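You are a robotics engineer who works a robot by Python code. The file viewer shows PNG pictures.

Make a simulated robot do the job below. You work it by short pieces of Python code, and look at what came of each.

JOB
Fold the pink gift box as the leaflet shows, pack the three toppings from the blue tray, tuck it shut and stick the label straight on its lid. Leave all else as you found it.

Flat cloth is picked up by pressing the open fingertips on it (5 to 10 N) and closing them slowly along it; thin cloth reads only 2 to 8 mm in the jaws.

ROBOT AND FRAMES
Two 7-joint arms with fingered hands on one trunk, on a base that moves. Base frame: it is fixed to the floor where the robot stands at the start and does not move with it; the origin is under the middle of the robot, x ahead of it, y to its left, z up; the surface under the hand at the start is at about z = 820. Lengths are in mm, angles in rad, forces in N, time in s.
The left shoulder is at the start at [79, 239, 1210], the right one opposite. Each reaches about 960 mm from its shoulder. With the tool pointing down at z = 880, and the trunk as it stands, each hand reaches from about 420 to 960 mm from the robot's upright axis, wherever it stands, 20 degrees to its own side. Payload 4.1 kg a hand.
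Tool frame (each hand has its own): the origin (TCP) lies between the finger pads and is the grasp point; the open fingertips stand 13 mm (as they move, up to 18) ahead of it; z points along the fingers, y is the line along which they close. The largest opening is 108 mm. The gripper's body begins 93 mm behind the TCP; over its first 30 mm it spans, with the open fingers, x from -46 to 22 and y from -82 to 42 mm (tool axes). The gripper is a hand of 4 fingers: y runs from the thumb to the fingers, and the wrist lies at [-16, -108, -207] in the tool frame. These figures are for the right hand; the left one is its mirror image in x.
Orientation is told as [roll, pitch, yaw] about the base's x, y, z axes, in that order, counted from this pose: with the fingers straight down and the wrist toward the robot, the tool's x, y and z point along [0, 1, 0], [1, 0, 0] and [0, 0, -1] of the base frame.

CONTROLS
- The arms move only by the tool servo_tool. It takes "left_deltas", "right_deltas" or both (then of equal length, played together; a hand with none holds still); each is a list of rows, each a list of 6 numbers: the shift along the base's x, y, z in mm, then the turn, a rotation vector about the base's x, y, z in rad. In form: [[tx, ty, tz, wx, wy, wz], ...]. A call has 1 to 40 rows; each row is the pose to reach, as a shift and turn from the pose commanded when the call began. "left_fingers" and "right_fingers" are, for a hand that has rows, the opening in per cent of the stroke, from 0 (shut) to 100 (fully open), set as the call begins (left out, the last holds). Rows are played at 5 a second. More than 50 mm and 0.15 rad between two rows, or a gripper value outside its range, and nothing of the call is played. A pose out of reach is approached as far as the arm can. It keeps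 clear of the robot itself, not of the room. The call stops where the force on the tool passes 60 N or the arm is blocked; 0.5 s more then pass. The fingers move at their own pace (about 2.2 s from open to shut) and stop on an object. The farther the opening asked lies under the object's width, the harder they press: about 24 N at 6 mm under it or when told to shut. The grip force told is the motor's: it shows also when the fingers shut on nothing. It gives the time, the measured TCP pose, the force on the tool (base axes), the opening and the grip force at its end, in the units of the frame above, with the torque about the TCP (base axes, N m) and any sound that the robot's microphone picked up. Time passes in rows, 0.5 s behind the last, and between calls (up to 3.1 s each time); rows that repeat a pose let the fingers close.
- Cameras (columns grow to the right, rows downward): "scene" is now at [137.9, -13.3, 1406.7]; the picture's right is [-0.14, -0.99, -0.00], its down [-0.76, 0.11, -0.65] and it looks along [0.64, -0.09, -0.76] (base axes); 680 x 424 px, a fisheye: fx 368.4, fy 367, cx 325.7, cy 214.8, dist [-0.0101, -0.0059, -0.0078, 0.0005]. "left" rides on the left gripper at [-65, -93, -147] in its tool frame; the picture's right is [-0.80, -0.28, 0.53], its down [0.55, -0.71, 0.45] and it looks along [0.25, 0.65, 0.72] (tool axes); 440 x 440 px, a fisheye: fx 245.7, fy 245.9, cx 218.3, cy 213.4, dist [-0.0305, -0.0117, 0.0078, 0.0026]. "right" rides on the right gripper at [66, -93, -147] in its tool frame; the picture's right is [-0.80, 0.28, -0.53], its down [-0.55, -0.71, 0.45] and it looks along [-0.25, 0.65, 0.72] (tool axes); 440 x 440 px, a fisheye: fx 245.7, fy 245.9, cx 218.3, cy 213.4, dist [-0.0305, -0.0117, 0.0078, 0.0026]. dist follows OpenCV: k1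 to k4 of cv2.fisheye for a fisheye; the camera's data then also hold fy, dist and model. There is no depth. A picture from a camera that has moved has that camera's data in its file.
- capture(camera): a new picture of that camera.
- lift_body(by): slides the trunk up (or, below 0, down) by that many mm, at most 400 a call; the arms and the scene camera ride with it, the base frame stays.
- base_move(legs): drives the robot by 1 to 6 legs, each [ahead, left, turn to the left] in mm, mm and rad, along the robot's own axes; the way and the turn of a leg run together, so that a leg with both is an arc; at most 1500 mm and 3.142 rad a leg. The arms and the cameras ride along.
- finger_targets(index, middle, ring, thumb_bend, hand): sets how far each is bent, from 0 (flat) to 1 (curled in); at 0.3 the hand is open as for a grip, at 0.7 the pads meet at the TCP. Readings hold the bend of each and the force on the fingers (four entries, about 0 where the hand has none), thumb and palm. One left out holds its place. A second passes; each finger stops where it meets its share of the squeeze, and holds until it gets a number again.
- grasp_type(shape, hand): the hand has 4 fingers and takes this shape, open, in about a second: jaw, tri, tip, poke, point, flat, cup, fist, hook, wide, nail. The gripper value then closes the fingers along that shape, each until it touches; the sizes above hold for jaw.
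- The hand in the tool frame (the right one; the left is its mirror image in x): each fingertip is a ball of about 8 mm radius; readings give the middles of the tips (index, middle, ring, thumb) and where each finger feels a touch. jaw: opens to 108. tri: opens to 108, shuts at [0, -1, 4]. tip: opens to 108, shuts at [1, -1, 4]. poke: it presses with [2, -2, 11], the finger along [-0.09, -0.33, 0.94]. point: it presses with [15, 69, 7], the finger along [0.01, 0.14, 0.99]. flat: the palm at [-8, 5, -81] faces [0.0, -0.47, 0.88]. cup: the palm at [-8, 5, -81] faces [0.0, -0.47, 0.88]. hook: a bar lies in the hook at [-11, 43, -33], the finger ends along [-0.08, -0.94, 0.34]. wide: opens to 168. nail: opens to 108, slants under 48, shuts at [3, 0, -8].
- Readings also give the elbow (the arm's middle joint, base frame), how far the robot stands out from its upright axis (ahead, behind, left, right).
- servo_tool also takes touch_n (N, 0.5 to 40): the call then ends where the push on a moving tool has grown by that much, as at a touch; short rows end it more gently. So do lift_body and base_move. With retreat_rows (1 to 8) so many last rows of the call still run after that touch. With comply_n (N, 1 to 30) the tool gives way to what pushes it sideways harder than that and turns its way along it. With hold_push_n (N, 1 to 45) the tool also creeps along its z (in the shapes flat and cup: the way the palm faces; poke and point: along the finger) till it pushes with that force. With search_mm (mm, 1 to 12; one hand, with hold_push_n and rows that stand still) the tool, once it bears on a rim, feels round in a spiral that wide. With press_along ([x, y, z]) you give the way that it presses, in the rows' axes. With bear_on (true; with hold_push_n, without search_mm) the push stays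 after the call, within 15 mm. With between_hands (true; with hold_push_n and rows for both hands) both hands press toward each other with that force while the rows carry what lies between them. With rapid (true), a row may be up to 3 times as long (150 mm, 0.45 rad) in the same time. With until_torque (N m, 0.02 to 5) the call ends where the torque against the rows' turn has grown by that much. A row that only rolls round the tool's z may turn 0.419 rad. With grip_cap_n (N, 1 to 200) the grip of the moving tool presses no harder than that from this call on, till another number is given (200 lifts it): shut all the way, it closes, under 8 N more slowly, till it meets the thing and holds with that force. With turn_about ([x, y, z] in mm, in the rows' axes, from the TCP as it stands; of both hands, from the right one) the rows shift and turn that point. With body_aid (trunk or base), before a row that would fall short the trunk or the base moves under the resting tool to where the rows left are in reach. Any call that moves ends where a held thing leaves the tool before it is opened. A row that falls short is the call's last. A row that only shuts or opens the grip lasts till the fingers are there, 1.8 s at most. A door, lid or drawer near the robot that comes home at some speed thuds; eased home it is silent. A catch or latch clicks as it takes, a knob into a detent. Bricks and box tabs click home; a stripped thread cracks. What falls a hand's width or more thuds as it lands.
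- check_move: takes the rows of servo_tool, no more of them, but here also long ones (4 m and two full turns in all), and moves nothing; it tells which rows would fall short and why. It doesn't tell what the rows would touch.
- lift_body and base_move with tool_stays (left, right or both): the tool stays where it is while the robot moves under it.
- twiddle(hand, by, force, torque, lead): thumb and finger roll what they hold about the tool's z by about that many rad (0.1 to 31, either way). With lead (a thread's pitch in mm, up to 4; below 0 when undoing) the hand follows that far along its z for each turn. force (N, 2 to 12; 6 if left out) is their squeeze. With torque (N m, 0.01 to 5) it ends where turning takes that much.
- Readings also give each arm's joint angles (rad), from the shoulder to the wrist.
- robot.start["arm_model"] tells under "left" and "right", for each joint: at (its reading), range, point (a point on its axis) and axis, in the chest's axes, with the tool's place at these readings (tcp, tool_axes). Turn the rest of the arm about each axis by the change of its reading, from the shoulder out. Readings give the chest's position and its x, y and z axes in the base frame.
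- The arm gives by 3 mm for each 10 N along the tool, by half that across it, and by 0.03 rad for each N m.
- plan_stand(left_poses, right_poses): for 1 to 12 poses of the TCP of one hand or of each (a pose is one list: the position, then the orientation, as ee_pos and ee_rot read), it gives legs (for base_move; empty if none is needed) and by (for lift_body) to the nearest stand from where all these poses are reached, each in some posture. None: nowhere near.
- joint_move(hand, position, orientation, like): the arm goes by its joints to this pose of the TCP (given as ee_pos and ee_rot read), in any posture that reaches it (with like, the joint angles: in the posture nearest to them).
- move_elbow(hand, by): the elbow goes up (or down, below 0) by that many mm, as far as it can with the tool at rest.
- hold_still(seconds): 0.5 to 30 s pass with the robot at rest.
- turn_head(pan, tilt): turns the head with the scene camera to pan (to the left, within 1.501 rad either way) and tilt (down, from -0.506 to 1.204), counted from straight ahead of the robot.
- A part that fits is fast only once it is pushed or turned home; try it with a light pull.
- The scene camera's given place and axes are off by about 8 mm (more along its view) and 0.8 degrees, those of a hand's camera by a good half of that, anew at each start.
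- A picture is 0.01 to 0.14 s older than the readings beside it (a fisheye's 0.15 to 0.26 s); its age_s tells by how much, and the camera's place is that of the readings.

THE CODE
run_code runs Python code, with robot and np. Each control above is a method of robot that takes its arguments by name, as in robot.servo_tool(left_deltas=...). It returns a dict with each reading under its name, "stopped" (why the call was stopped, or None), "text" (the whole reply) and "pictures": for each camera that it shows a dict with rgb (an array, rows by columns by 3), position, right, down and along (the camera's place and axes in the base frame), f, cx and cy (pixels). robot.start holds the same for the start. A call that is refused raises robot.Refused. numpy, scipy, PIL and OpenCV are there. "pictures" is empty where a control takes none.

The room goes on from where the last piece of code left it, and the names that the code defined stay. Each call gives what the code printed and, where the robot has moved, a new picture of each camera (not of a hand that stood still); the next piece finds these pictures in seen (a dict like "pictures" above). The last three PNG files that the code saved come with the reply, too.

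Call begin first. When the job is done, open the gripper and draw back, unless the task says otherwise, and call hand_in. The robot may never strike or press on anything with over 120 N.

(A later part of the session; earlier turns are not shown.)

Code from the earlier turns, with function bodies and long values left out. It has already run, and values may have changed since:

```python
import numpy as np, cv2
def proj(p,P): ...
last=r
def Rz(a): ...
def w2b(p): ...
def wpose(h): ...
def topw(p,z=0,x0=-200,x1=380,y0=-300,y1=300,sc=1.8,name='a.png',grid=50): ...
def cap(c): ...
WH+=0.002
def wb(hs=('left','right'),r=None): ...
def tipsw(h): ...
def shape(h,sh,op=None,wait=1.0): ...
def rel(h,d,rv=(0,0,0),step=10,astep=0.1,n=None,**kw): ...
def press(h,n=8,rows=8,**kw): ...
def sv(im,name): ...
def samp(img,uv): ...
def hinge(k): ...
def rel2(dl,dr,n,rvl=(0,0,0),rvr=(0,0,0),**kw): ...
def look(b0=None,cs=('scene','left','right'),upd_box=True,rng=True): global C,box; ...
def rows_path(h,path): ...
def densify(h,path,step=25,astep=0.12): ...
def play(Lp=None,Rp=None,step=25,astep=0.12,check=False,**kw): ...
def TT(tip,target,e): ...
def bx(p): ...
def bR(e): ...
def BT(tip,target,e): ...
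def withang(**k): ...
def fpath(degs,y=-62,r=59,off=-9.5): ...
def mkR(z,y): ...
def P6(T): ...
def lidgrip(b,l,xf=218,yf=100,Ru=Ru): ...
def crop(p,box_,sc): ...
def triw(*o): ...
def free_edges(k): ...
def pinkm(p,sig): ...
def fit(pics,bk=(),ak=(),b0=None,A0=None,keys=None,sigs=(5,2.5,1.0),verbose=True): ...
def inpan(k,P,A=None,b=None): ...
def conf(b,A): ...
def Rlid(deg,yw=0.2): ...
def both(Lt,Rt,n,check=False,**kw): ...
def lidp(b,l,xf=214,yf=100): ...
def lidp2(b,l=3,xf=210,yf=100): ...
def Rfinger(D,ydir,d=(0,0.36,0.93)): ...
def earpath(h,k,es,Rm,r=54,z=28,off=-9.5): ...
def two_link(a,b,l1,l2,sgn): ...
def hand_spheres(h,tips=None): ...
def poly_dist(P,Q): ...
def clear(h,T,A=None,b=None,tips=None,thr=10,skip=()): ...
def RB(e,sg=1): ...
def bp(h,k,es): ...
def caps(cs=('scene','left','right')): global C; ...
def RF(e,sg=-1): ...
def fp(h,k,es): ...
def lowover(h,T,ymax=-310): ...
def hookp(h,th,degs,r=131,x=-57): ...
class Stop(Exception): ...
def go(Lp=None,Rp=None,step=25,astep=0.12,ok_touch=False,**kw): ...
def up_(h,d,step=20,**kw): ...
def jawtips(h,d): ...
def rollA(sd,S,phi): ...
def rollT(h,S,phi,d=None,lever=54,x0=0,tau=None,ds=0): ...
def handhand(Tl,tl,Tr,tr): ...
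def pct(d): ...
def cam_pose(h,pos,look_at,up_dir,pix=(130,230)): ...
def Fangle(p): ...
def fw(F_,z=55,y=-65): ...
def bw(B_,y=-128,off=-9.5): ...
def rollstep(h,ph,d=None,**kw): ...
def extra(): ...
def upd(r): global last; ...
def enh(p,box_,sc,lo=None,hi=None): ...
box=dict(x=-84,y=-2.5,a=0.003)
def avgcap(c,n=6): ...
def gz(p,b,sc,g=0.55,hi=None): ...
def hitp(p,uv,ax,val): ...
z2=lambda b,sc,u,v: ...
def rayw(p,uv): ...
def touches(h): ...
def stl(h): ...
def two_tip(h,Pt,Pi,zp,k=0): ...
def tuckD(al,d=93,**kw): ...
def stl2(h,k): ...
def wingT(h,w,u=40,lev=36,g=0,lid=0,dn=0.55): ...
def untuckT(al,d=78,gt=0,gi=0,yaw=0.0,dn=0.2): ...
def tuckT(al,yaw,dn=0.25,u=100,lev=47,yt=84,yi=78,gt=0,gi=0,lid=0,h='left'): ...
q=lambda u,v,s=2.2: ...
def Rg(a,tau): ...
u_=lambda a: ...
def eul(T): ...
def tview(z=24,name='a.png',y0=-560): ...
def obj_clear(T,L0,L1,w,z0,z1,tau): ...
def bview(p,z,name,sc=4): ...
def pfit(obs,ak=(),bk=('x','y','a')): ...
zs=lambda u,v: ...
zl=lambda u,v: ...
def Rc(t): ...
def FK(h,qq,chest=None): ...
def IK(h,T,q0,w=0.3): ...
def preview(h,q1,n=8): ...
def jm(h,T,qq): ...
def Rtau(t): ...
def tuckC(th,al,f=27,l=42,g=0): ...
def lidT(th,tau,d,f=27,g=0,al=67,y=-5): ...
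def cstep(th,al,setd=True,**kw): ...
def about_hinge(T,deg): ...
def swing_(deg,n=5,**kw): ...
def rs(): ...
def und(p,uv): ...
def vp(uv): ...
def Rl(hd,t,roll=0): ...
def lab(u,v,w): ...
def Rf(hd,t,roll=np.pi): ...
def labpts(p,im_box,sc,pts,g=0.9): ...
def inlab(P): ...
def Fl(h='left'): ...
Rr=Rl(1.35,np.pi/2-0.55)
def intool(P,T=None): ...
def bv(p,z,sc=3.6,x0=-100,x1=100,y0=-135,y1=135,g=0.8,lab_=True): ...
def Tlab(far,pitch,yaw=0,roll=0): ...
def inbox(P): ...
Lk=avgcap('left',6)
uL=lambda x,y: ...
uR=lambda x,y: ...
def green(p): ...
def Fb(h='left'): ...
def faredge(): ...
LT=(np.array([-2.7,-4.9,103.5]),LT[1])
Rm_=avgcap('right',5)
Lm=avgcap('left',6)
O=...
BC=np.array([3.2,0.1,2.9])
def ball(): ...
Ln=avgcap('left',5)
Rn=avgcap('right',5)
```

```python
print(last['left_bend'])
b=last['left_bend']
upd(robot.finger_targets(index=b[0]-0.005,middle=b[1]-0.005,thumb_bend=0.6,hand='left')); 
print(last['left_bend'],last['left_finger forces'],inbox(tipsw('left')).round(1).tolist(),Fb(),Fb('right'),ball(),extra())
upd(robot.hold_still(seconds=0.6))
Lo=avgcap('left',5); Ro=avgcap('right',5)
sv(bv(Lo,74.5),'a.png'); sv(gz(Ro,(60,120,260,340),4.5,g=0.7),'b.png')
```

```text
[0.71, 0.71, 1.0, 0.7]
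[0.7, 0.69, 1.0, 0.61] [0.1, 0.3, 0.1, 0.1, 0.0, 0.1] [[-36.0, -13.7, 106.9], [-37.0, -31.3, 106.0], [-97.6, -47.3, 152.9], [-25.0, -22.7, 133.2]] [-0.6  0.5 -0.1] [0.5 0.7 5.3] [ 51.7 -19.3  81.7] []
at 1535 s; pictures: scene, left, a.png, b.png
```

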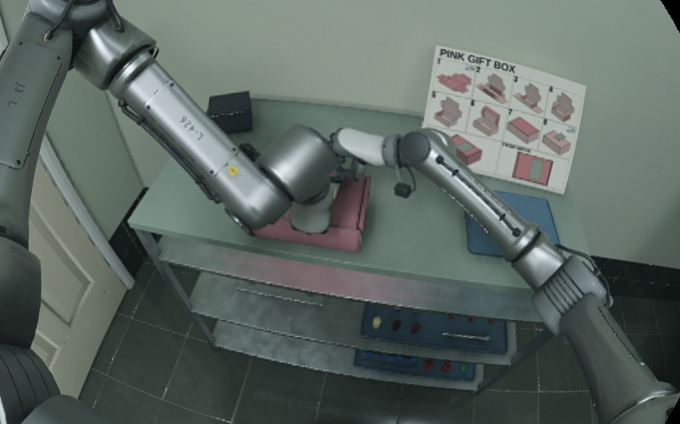

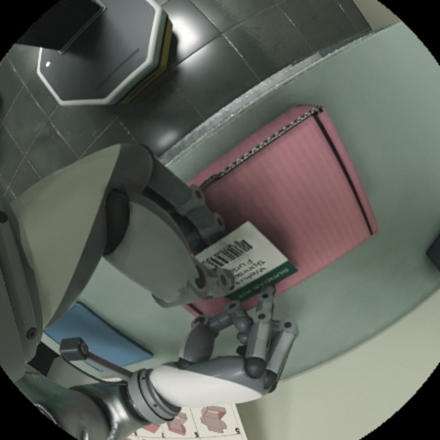

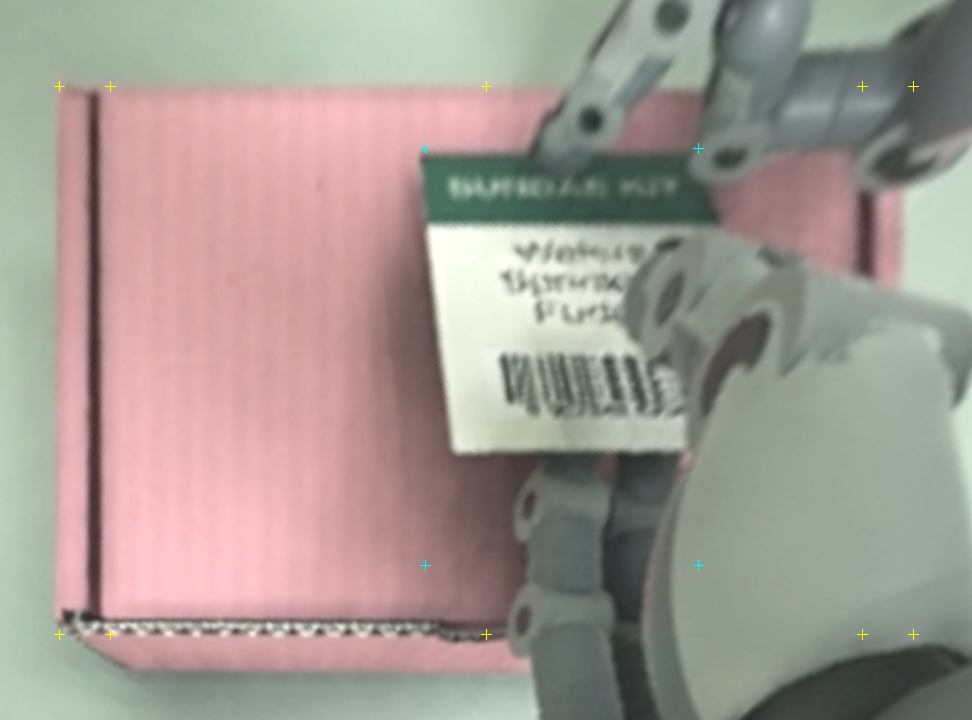

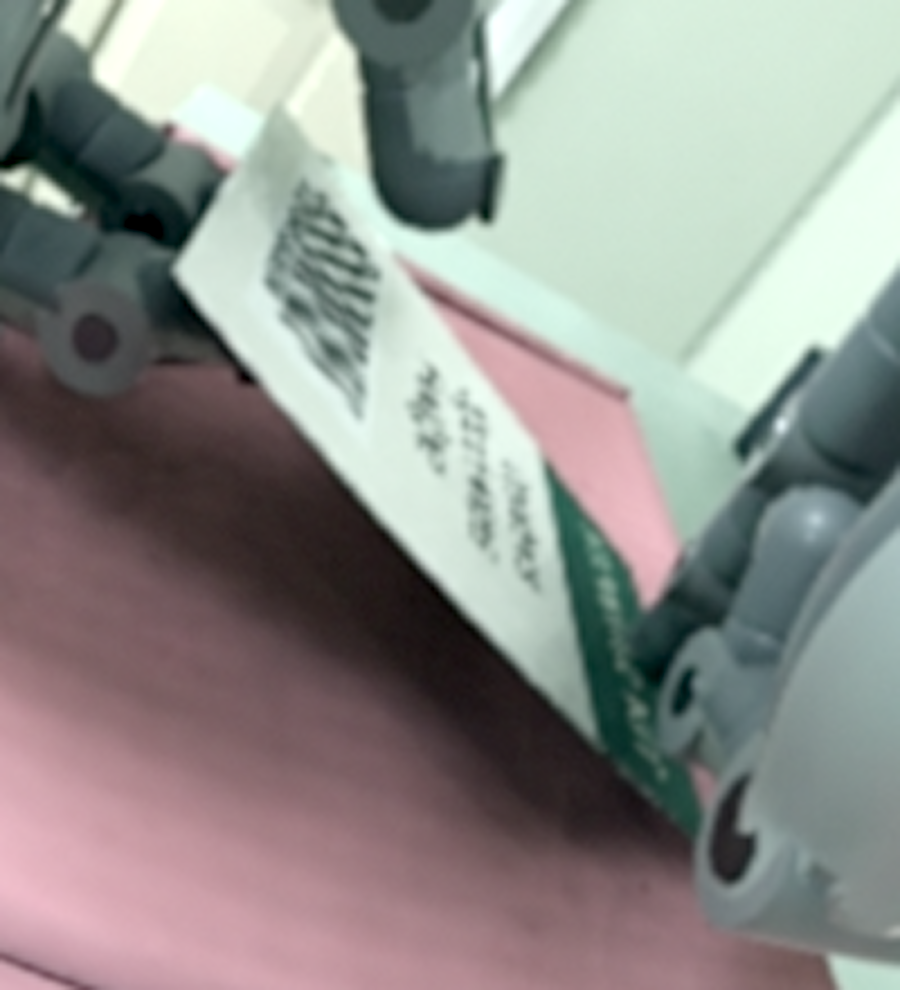

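```python
rel('left',Rz(box['a'])@[-12,0,-4],step=1.5,touch_n=2.5); print(last['stopped'],last['left_finger forces'],Fb(),Fb('right'),ball(),extra())
Lq=cap('left'); Rq=cap('right')
rel('left',Rz(box['a'])@[-26,0,-2],step=1.5,touch_n=2.5); print(last['stopped'],last['left_finger forces'],Fb(),Fb('right'),ball(),extra())
upd(robot.hold_still(seconds=0.6))
Lo=avgcap('left',5); Ro=avgcap('right',5)
sv(bv(Lo,74.5),'a.png'); sv(np.hstack([gz(Rq,(20,100,260,380),2.5,g=0.7),gz(Ro,(20,100,260,380),2.5,g=0.7)]),'b.png')
```

```text
None [0.1, 0.2, 0.1, 0.0, 0.0, 0.0] [0.4 0.7 0.2] [1.2 1.3 4.6] [ 49.7 -21.   81.6] []
None [0.0, 0.1, 0.0, 0.0, 0.1, 0.0] [-0.7  0.1 -1.3] [-2.1 -1.7  2.6] [ 50.7 -21.4  80.9] []
at 1542 s; pictures: scene, left, a.png, b.png
```

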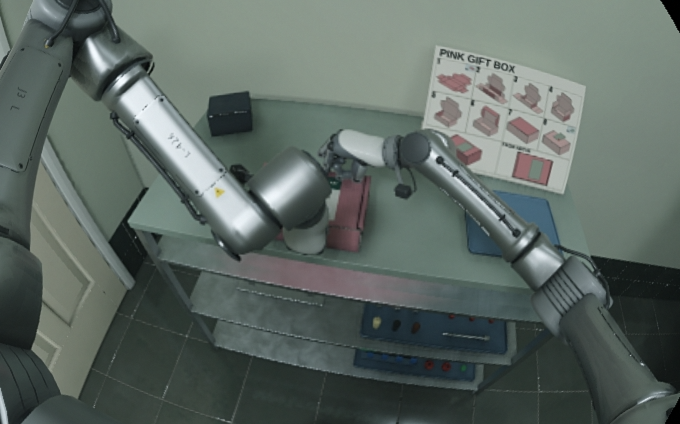

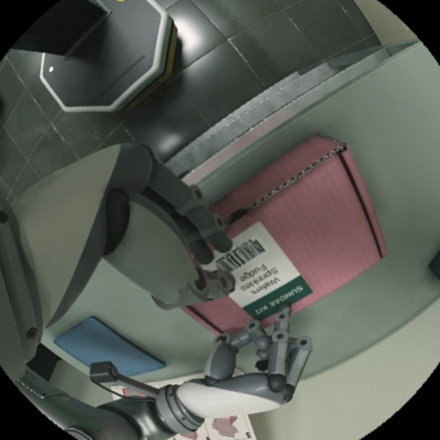

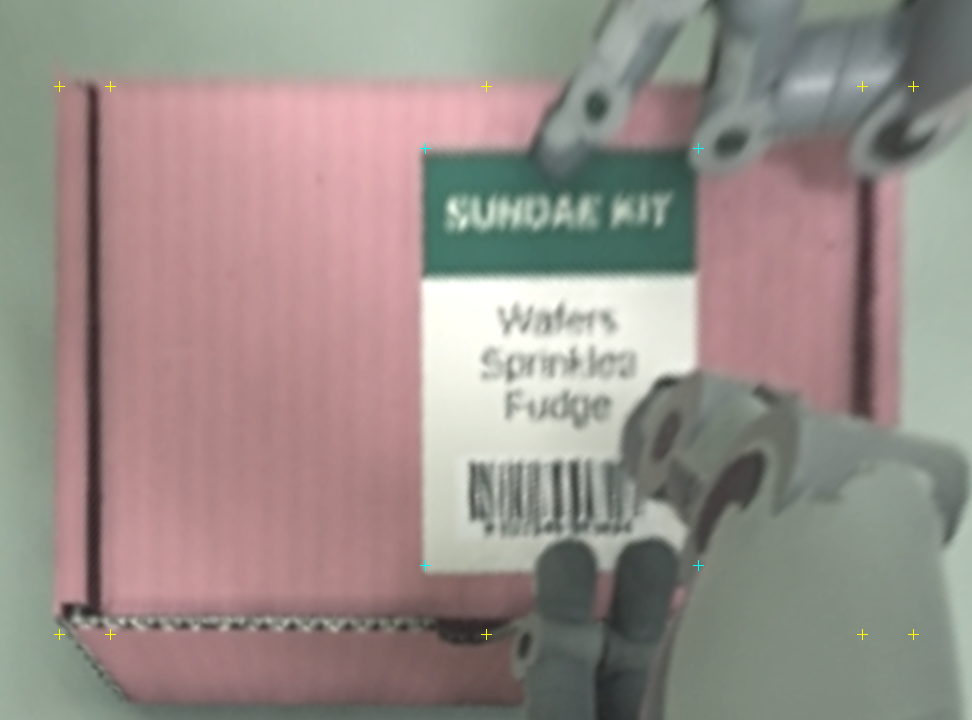

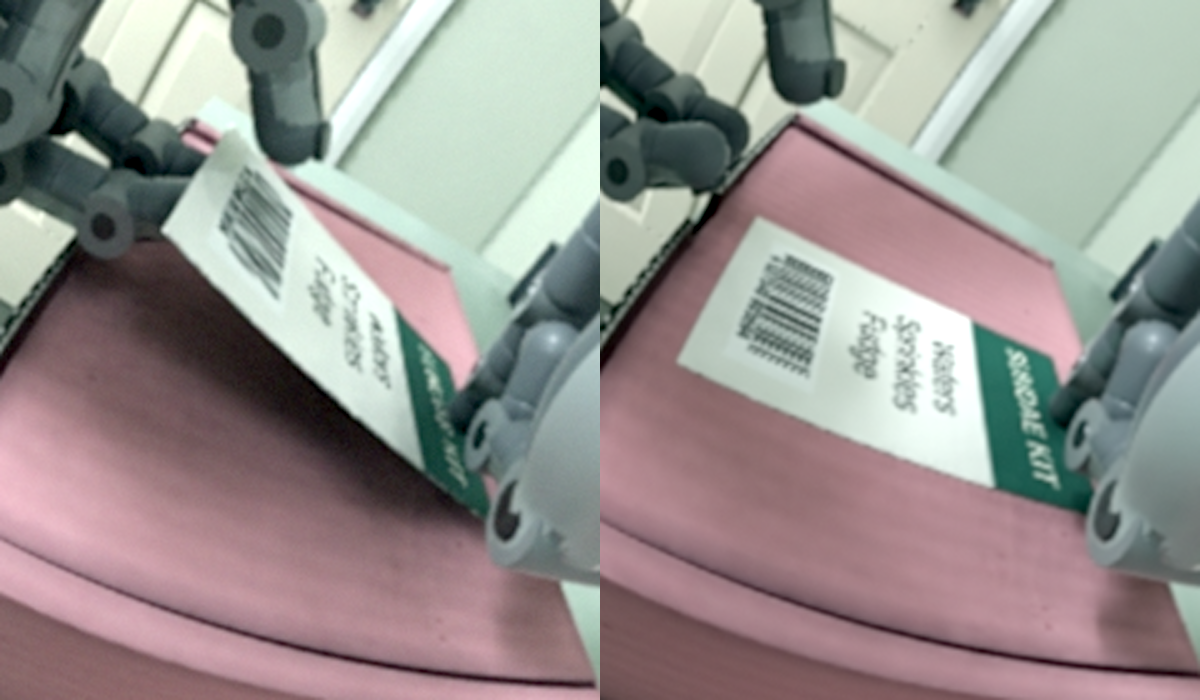

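```python
pl,Rl0=wpose('left')
go([(pl+[-25,0,15],Rl0),(pl+[-30,40,50],Rl0)],None,step=10,touch_n=3)
press('right',7,rows=6,press_along=[0,0,-1]); print(ball(),Fb('right'),last['right_finger forces'],extra())
def dab(x,y,n=7,rows=7):
    b0=ball()
    go(None,[TT(BC,bx([b0[0],b0[1],92]),Rr)],step=4)
    go(None,[TT(BC,bx([x,y,92]),Rr),TT(BC,bx([x,y,85]),Rr)],step=12,touch_n=3,ok_touch=True)
    play(None,[TT(BC,bx([x,y,78]),Rr)],step=1,touch_n=1.5); z1=ball()[2]
    press('right',n,rows=rows,press_along=[0,0,-1]); print((x,y),'touch z',z1,ball(),Fb('right'),last['right_finger forces'][0],extra())
dab(0,-21)
Lo=avgcap('left',5); sv(bv(Lo,74.5),'a.png')
```

```text
[ 50.5 -16.3  79.3] [1.1 1.2 7.2] [6.9, 0.1, 0.0, 0.0, 0.1, 0.0] []
  >> stopped in row 8 (right hand) the force on the tool changed by as much as was asked; the commanded pose now lies on the row's line, as far along as the tool got
(0, -21) touch z 78.7 [  0.5 -17.8  77.8] [0.7 1.1 7.5] 7.1 []
at 1555 s; pictures: scene, right, left, a.png
```

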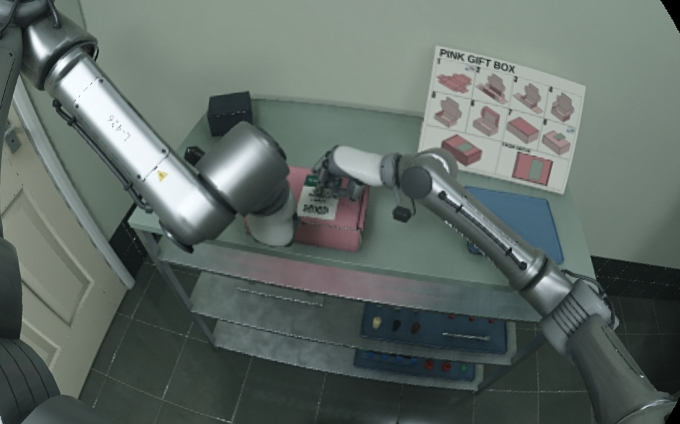

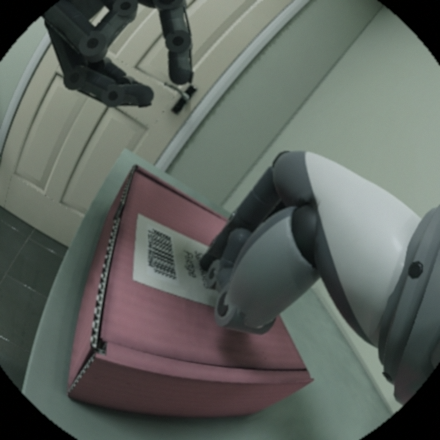

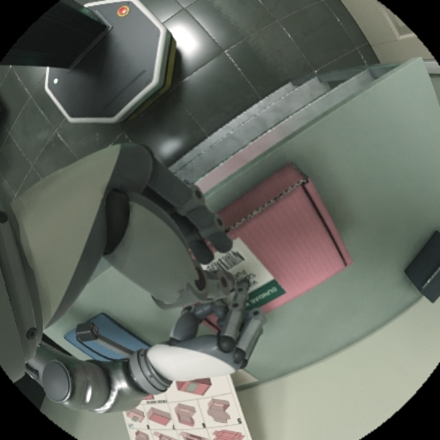

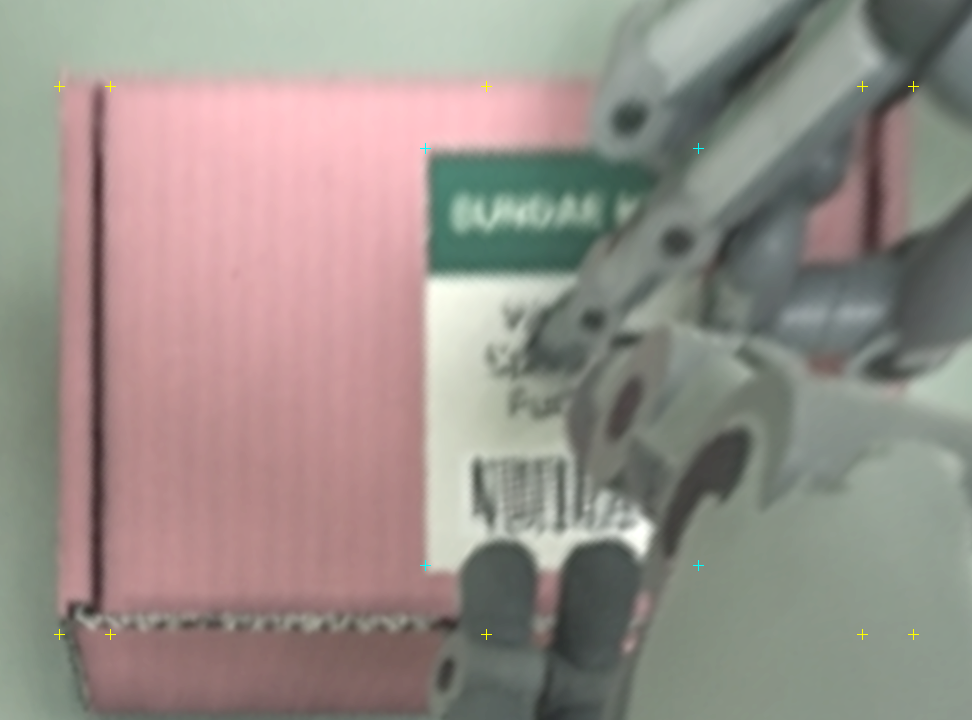

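```python
pl,Rl0=wpose('left')
Lp=[(np.array([-170,190,200.]),Rl0)]
print(play(Lp,None,check=True))
go(Lp,None,step=20)
for x,y in [(-24,-22),(-46,-22),(-46,3),(-46,-48),(0,-48),(0,3),(24,-22),(46,3),(46,-48)]:
    dab(x,y,7,6)
b0=ball(); go(None,[TT(BC,bx([b0[0],b0[1],92]),Rr)],step=4); go(None,[TT(BC,bx([50,-100,150]),Rr)],step=15)
upd(robot.hold_still(seconds=1))
Ro=avgcap('right',5); So=avgcap('scene',6); sv(bv(Ro,73),'a.png'); sv(bv(So,73),'b.png')
```

```text
every row is in reach
(-24, -22) touch z 78.6 [-21.4 -22.1  76.8] [ 0.3 -1.   5.8] 6.1 []
(-46, -22) touch z 78.0 [-43.  -20.   76.7] [-0.1 -0.7  7.2] 7.2 []
(-46, 3) touch z 78.8 [-46.3   0.7  75.3] [-2.5 -3.4  7.4] 7.1 []
(-46, -48) touch z 79.4 [-45.7 -44.9  75.3] [-0.6 -1.3  6.7] 7.8 []
(0, -48) touch z 78.3 [  0.1 -45.6  76.8] [-1.2 -2.3  6.3] 6.6 []
  >> stopped in row 7 (right hand) the force on the tool changed by as much as was asked; the commanded pose now lies on the row's line, as far along as the tool got
(0, 3) touch z 79.3 [ 3.6  3.8 77.2] [-0.5  0.3  6.6] 6.2 []
  >> stopped in row 8 (right hand) the force on the tool changed by as much as was asked; the commanded pose now lies on the row's line, as far along as the tool got
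(24, -22) touch z 79.8 [ 25.2 -21.9  79. ] [-0.4  0.1  5.9] 6.6 []
  >> stopped in row 6 (right hand) the force on the tool changed by as much as was asked; the commanded pose now lies on the row's line, as far along as the tool got
(46, 3) touch z 79.8 [47.4  3.6 80. ] [1.2 0.7 7.4] 7.0 []
  >> stopped in row 7 (right hand) the force on the tool changed by as much as was asked; the commanded pose now lies on the row's line, as far along as the tool got
(46, -48) touch z 79.9 [ 47.1 -48.8  78.2] [-0.6 -1.2  6.4] 6.6 []
at 1625 s; pictures: scene, right, left, a.png, b.png
```

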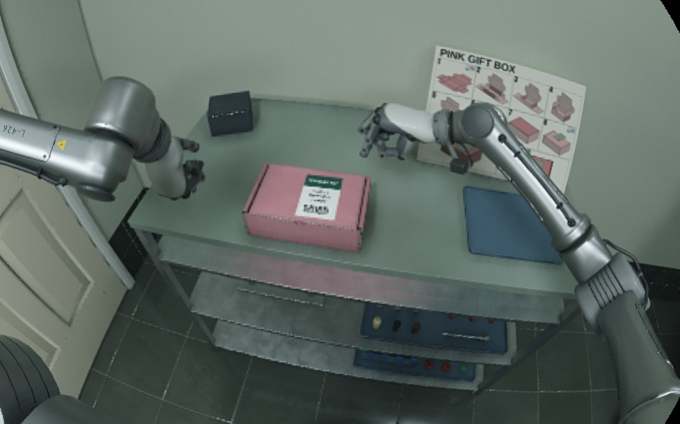

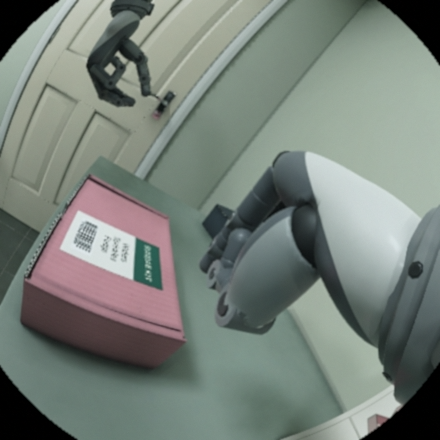

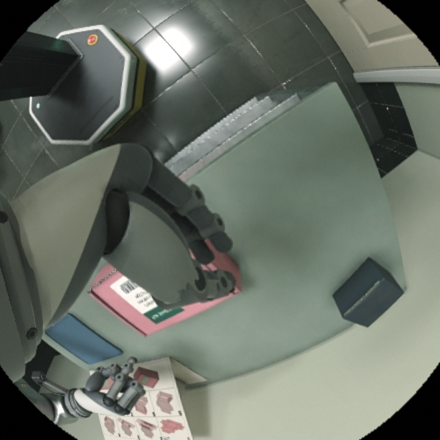

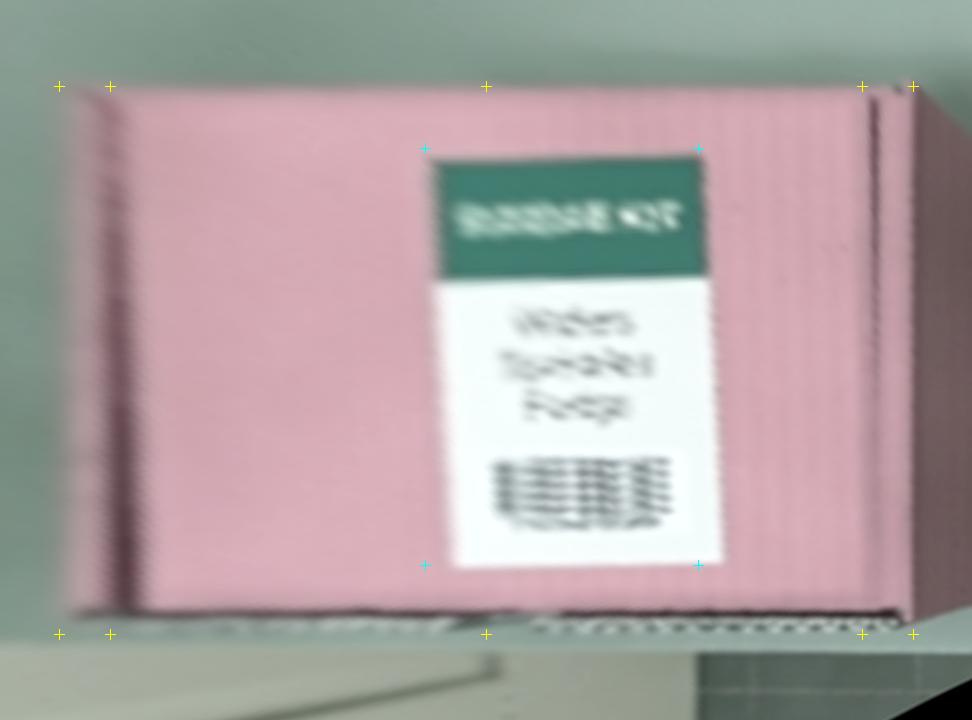

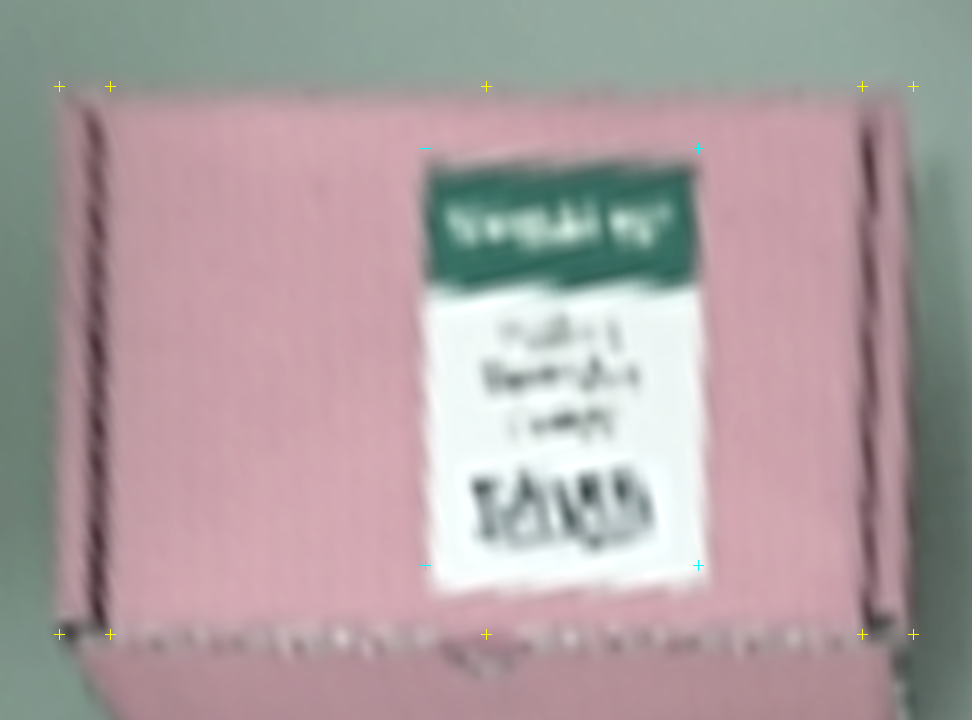

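```python
go([(bx([-110,-30,150]),Rl0)],None,step=20); upd(robot.hold_still(seconds=0.8))
Lv=avgcap('left',8)
go([(bx([-90,-90,150]),Rl0)],None,step=20); upd(robot.hold_still(seconds=0.8))
Lw=avgcap('left',8)
sv(bv(Lv,73),'a.png'); sv(bv(Lw,73),'b.png')
print(last['left_joint angles'])
```

```text
[1.902, 0.695, -2.093, 2.358, 0.885, -1.031, -0.852]
at 1631 s; pictures: scene, left, a.png, b.png
```

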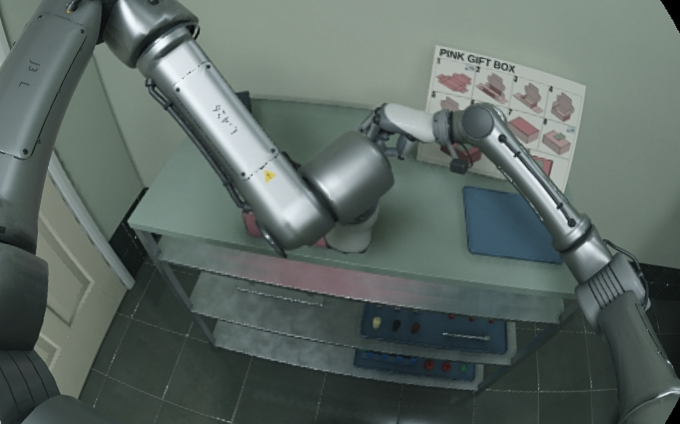

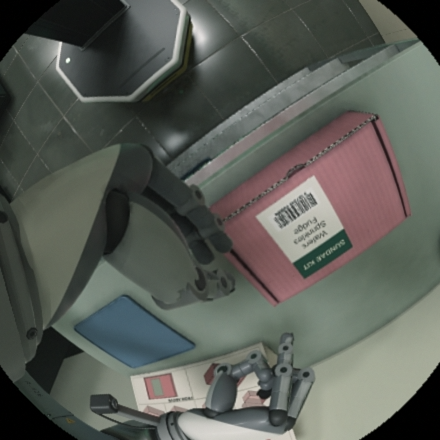

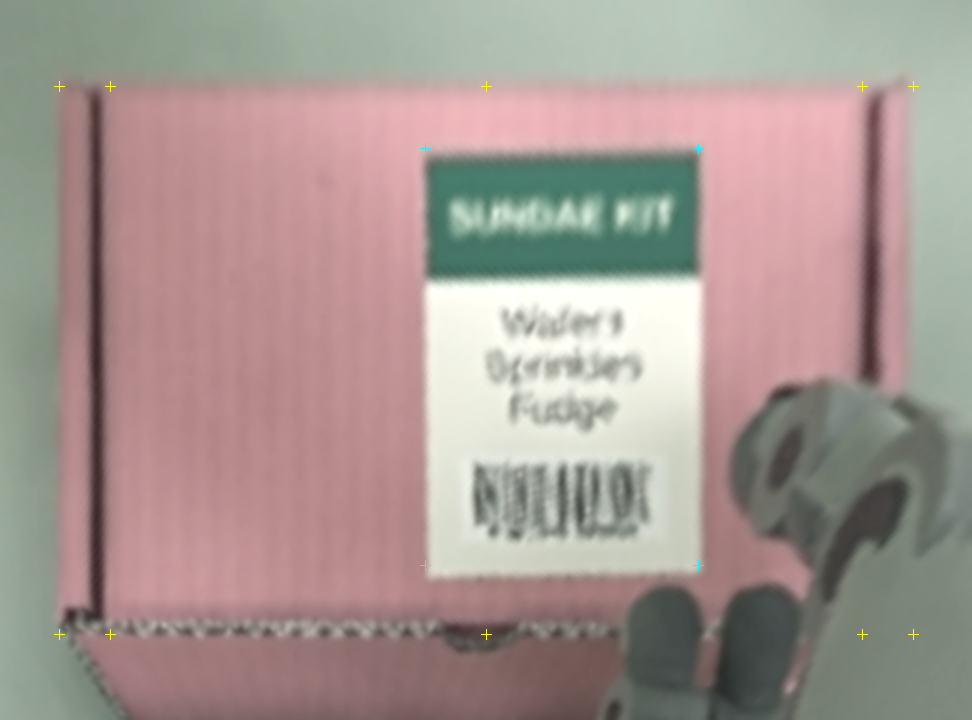

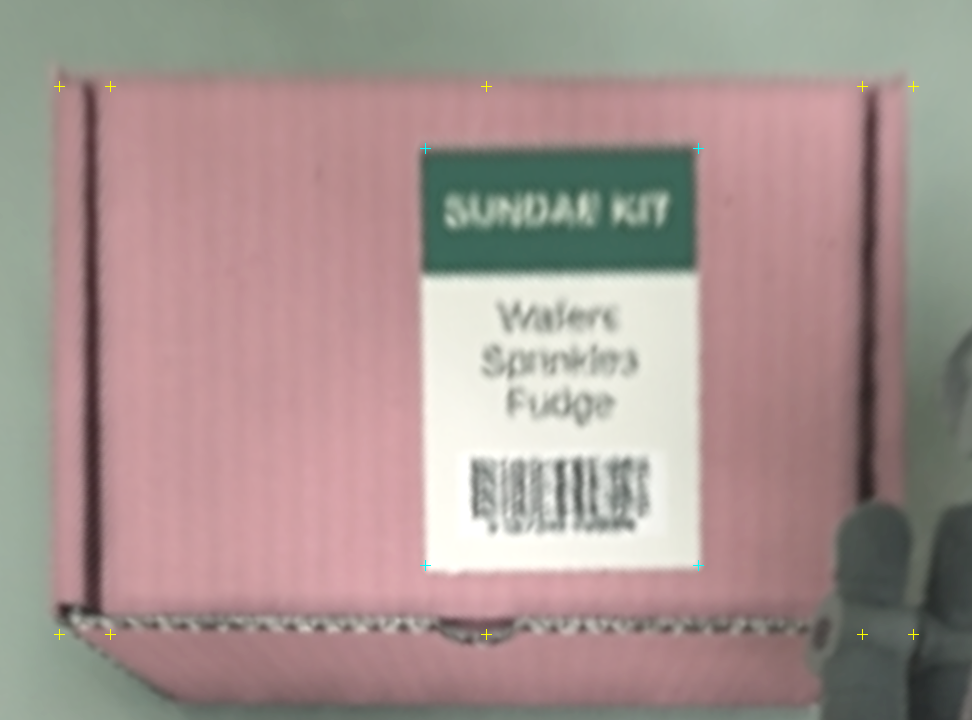

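```python
go([(bx([-110,0,170]),Rl0),(np.array([-170,190,200.]),Rl0)],None,step=20)
go(None,[TT(BC,bx([30,-60,120]),Rr),TT(BC,bx([24,-48,92]),Rr)],step=15)
for x,y in [(24,-48),(24,4),(-24,4),(-24,-48)]: dab(x,y,7,6)
dab(0,-22,10,14)
b0=ball(); go(None,[TT(BC,bx([b0[0],b0[1],92]),Rr)],step=4)
# light rub: does the label move on the lid?
Ra=avgcap('right',4); Sa=avgcap('scene',6)
dab(-5,-22,2,5)
upd(robot.servo_tool(right_deltas=[list(Rz(WH)@[1.0*(i+1),0,0])+[0,0,0] for i in range(8)],hold_push_n=2,press_along=[0,0,-1])); print(ball(),Fb('right'),last['stopped'])
b0=ball(); go(None,[TT(BC,bx([b0[0],b0[1],92]),Rr)],step=4); go(None,[TT(BC,bx([50,-100,150]),Rr)],step=15)
upd(robot.hold_still(seconds=1))
Rp2=avgcap('right',5); Sp2=avgcap('scene',6); sv(bv(Rp2,73),'a.png'); sv(bv(Sp2,73),'b.png')
```

```text
(24, -48) touch z 80.0 [ 25.6 -48.5  77.5] [-1.8 -0.6  7.3] 6.6 []
  >> stopped in row 6 (right hand) the force on the tool changed by as much as was asked; the commanded pose now lies on the row's line, as far along as the tool got
(24, 4) touch z 80.4 [28.   6.8 77.9] [-1.   0.2  7.2] 7.5 []
(-24, 4) touch z 78.7 [-23.    6.5  76.7] [0.8 3.3 7.1] 7.4 []
(-24, -48) touch z 79.3 [-21.6 -47.6  77.6] [-0.1 -1.1  7.2] 7.0 []
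  >> stopped in row 6 (right hand) the force on the tool changed by as much as was asked; the commanded pose now lies on the row's line, as far along as the tool got
(0, -22) touch z 78.5 [  0.8 -21.2  77.1] [ 0.1 -1.6  9.8] 10.4 []
(-5, -22) touch z 78.4 [ -4.  -20.2  77.5] [-0.4 -0.2  1.1] 1.3 []
[  4.  -24.5  77.6] [-1.5  1.5  2.4] None
at 1685 s; pictures: scene, left, a.png, b.png
```

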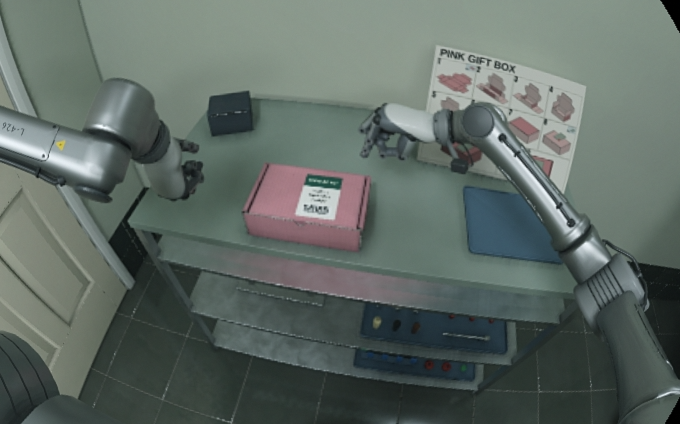

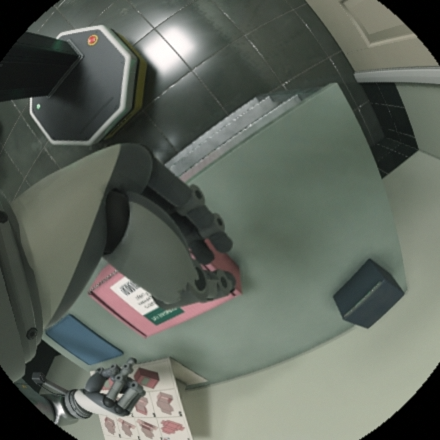

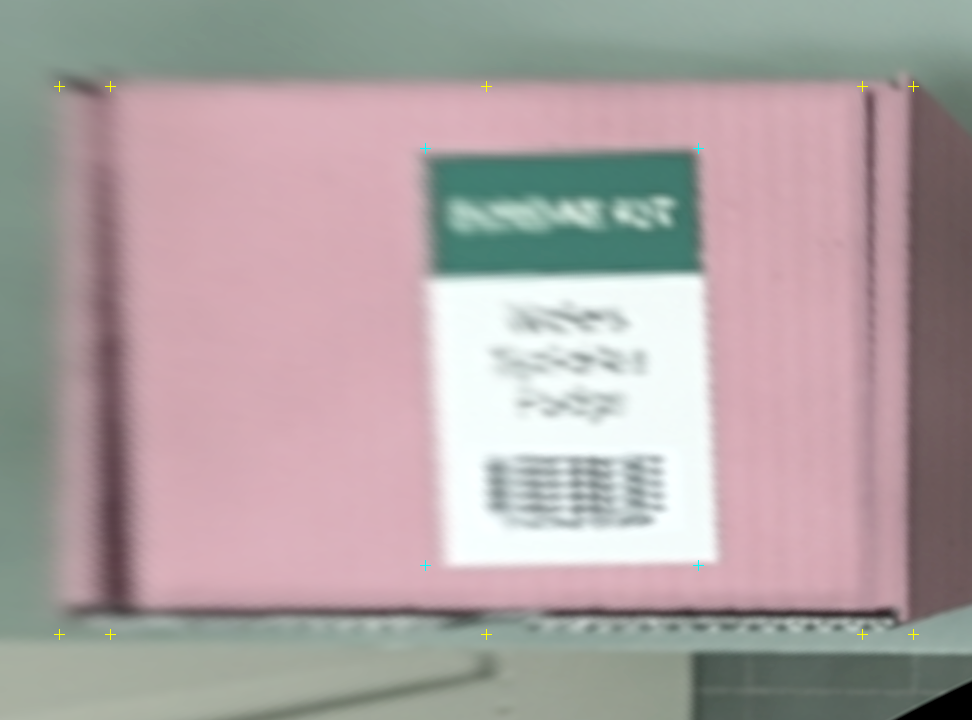

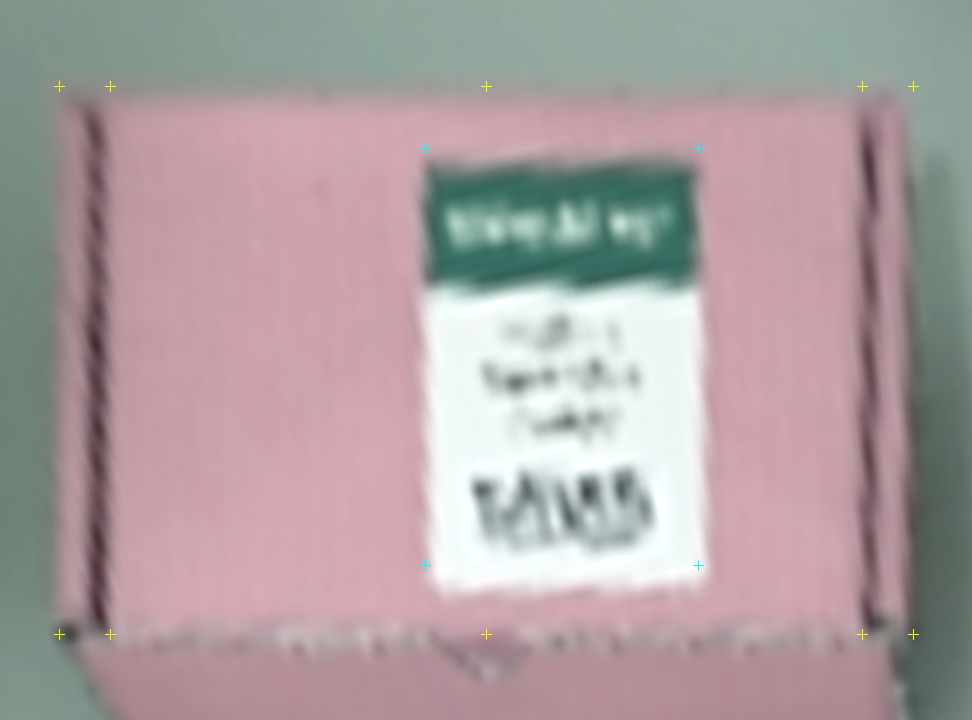

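```python
go([(np.array([-170,260,240.]),Rl0)],[(np.array([-110,-300,240.]),Rl(1.0,np.pi/2-0.7))],step=25)
upd(robot.grasp_type(shape='jaw',hand='left')); upd(robot.grasp_type(shape='jaw',hand='right'))
upd(robot.servo_tool(left_deltas=[[0]*6]*10,right_deltas=[[0]*6]*10,left_fingers=100,right_fingers=100,grip_cap_n=200))
upd(robot.base_move(legs=[[-170,60,0]])); wb()
upd(robot.turn_head(pan=0.0,tilt=0.7)); upd(robot.hold_still(seconds=5))
Sf=avgcap('scene',6)
S0=robot.start['pictures']['scene']
sv(np.vstack([topw(S0,z=0,x0=-220,x1=380,y0=-720,y1=460,sc=0.8,name=None,grid=100),topw(Sf,z=0,x0=-220,x1=380,y0=-720,y1=460,sc=0.8,name=None,grid=100)]),'a.png')
uv=proj(Sf,w2b(bx([0,0,40]))).astype(int)
sv(gz(Sf,(uv[0]-70,uv[1]-45,uv[0]+70,uv[1]+45),7,g=0.9),'b.png')
```

```text
l [-341.3  319.9  237.7] [ 0.056  1.1   -3.086] F [-0.4 -0.6  0.3] w 105.8 ff [0.0, 0.0, 0.1, 0.0, 0.0, 0.1]
r [-281.2 -239.7  238.6] [-0.002 -0.705  1.   ] F [ 0.2 -0.1 -0.1] w 106.6 ff [0.0, 0.1, 0.1, 0.0, 0.1, 0.1]
  t 1693.2 stopped None []
at 1699 s; pictures: scene, right, left, a.png, b.png
```

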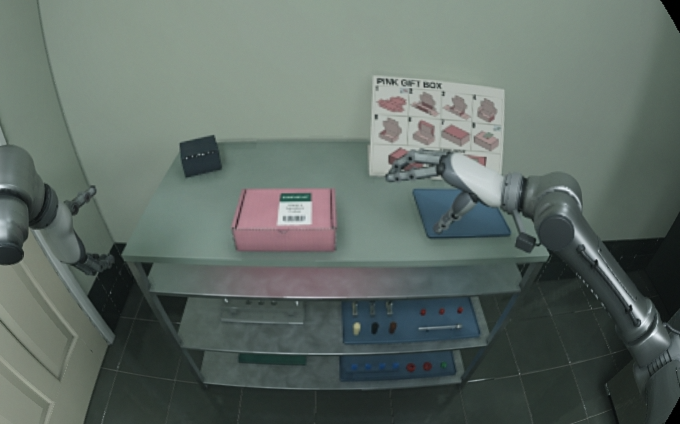

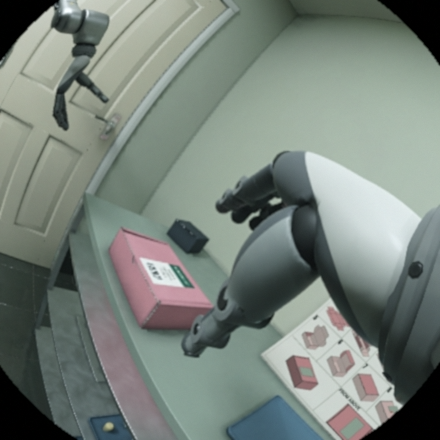

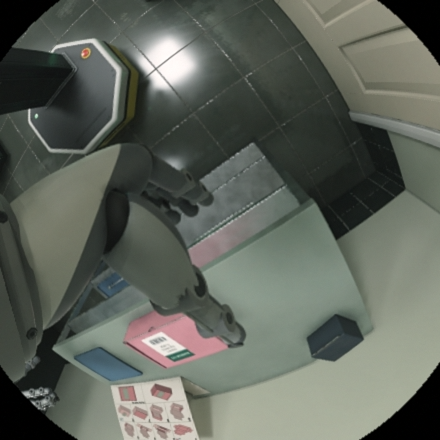

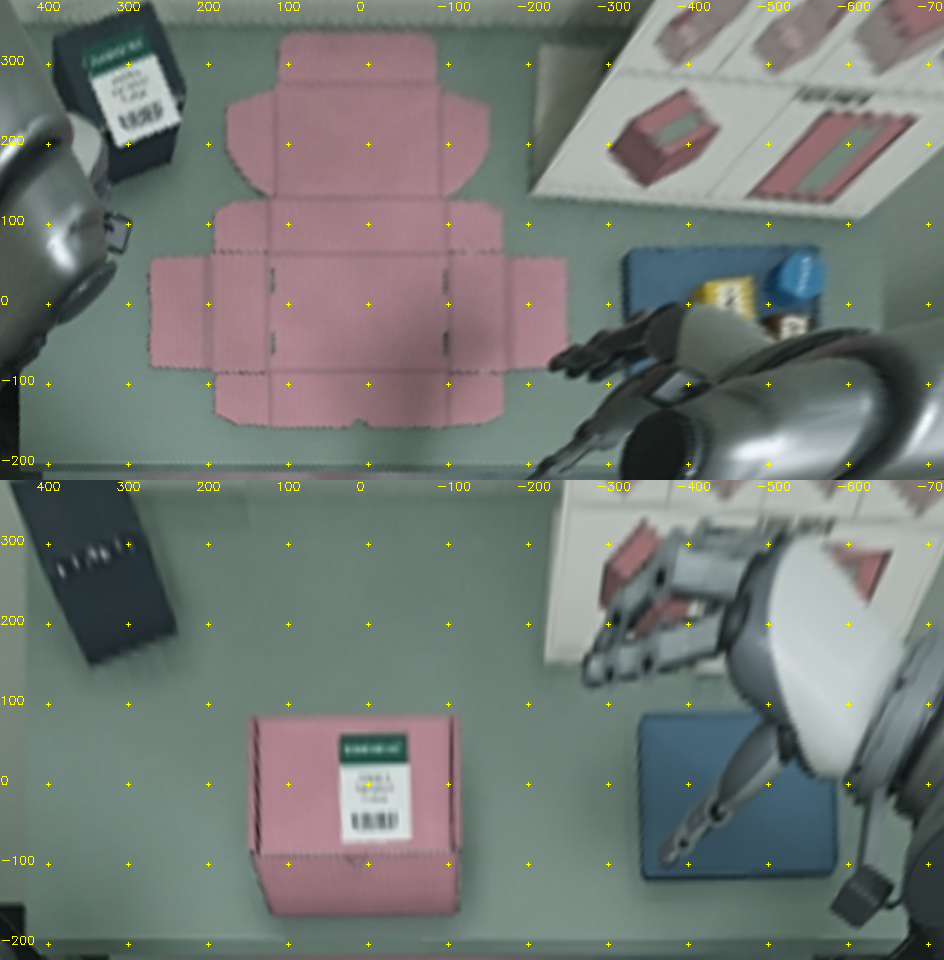

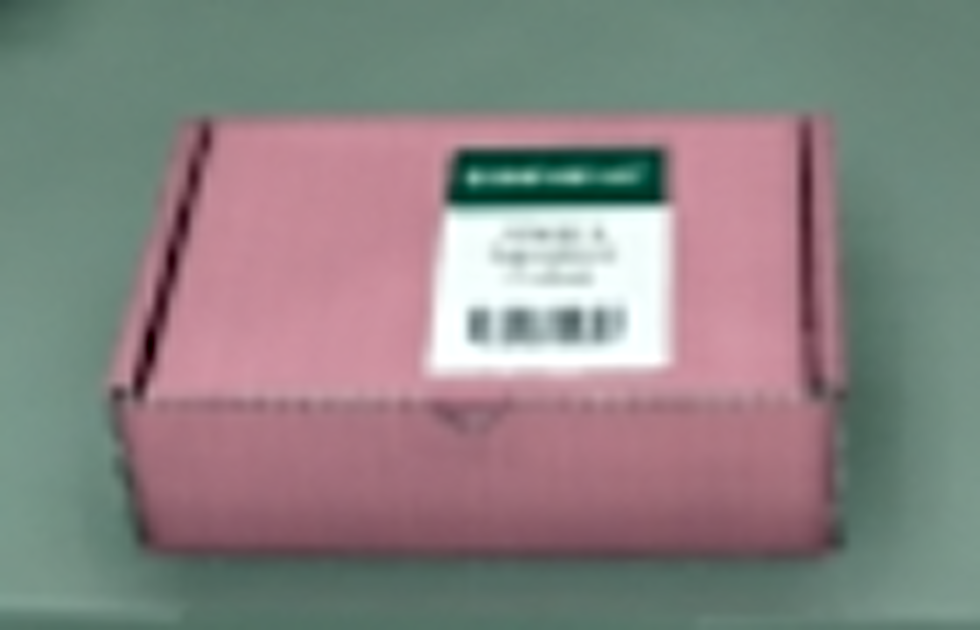

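```python
upd(robot.base_move(legs=[[150,0,0]])); upd(robot.turn_head(pan=0.1,tilt=0.85))
shape('right','tip',90); tp=np.array(last['right_fingertips']); print(tp)
R0=Rg(0,0.8); w=tp[[0,3]]@R0.T; yaw=np.arctan2(w[0,0]-w[1,0],w[0,1]-w[1,1]); Rpush=Rz(yaw)@R0
w=tp@Rpush.T; print(yaw,w.round(1)); mid=tp[[0,3]].mean(0)
Rp=[(np.array([-200,-120,220.]),Rg(0.3,0.8)),TT(mid,[-215,4,130],Rpush),TT(mid,[-200,4,42],Rpush),TT(mid,[-85,4,42],Rpush)]
print(play(None,Rp,check=True,step=30))
for T in Rp:
    q1,e=IK('right',T,np.array(last['right_joint angles']));print(q1.round(2),FK('right',q1)[2][[3,5]].round(0).tolist(),(T[0]+T[1]@[66,-93,-147]).round(0),clear('right',T,tips=tp,thr=15))
```

```text
[[  0.   55.7   3.8]
 [-10.4  -4.  -50.8]
 [-26.8  -7.7 -59.8]
 [ -7.1 -56.6   2.6]]
-0.036366776118711766 [[  4.7  55.6  -2.6]
 [-29.3  -2.9  42.9]
 [-24.5  -6.8  60.9]
 [  4.7 -56.8   3.3]]
every row is in reach
[ 0.95  0.76 -0.6   2.06  1.74 -1.57 -2.63] [[-373.0, -522.0, 271.0], [-194.0, -262.0, 406.0]] [-131. -257.  325.] {}
[ 0.74  0.36 -1.09  2.19  0.18 -1.3  -0.21] [[-407.0, -398.0, 134.0], [-361.0, -99.0, 286.0]] [-374.  -83.  185.] {}
[ 0.56  0.32 -1.09  2.01  0.07 -1.09 -0.33] [[-463.0, -396.0, 86.0], [-346.0, -99.0, 198.0]] [-359.  -83.   97.] {}
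[ 0.73  0.31 -1.    1.7   0.28 -0.89 -0.43] [[-408.0, -380.0, 128.0], [-231.0, -99.0, 197.0]] [-244.  -83.   97.] {'idx/F': 8, 'thumb/F': 14, 'idx/lid': -10, 'mid/lid': -10, 'mid_tip/lid': 4, 'ring/lid': 2, 'thumb/lid': -13, 'idx/T': 6, 'thumb/T': 12}
at 1706 s; pictures: scene, right, left
```

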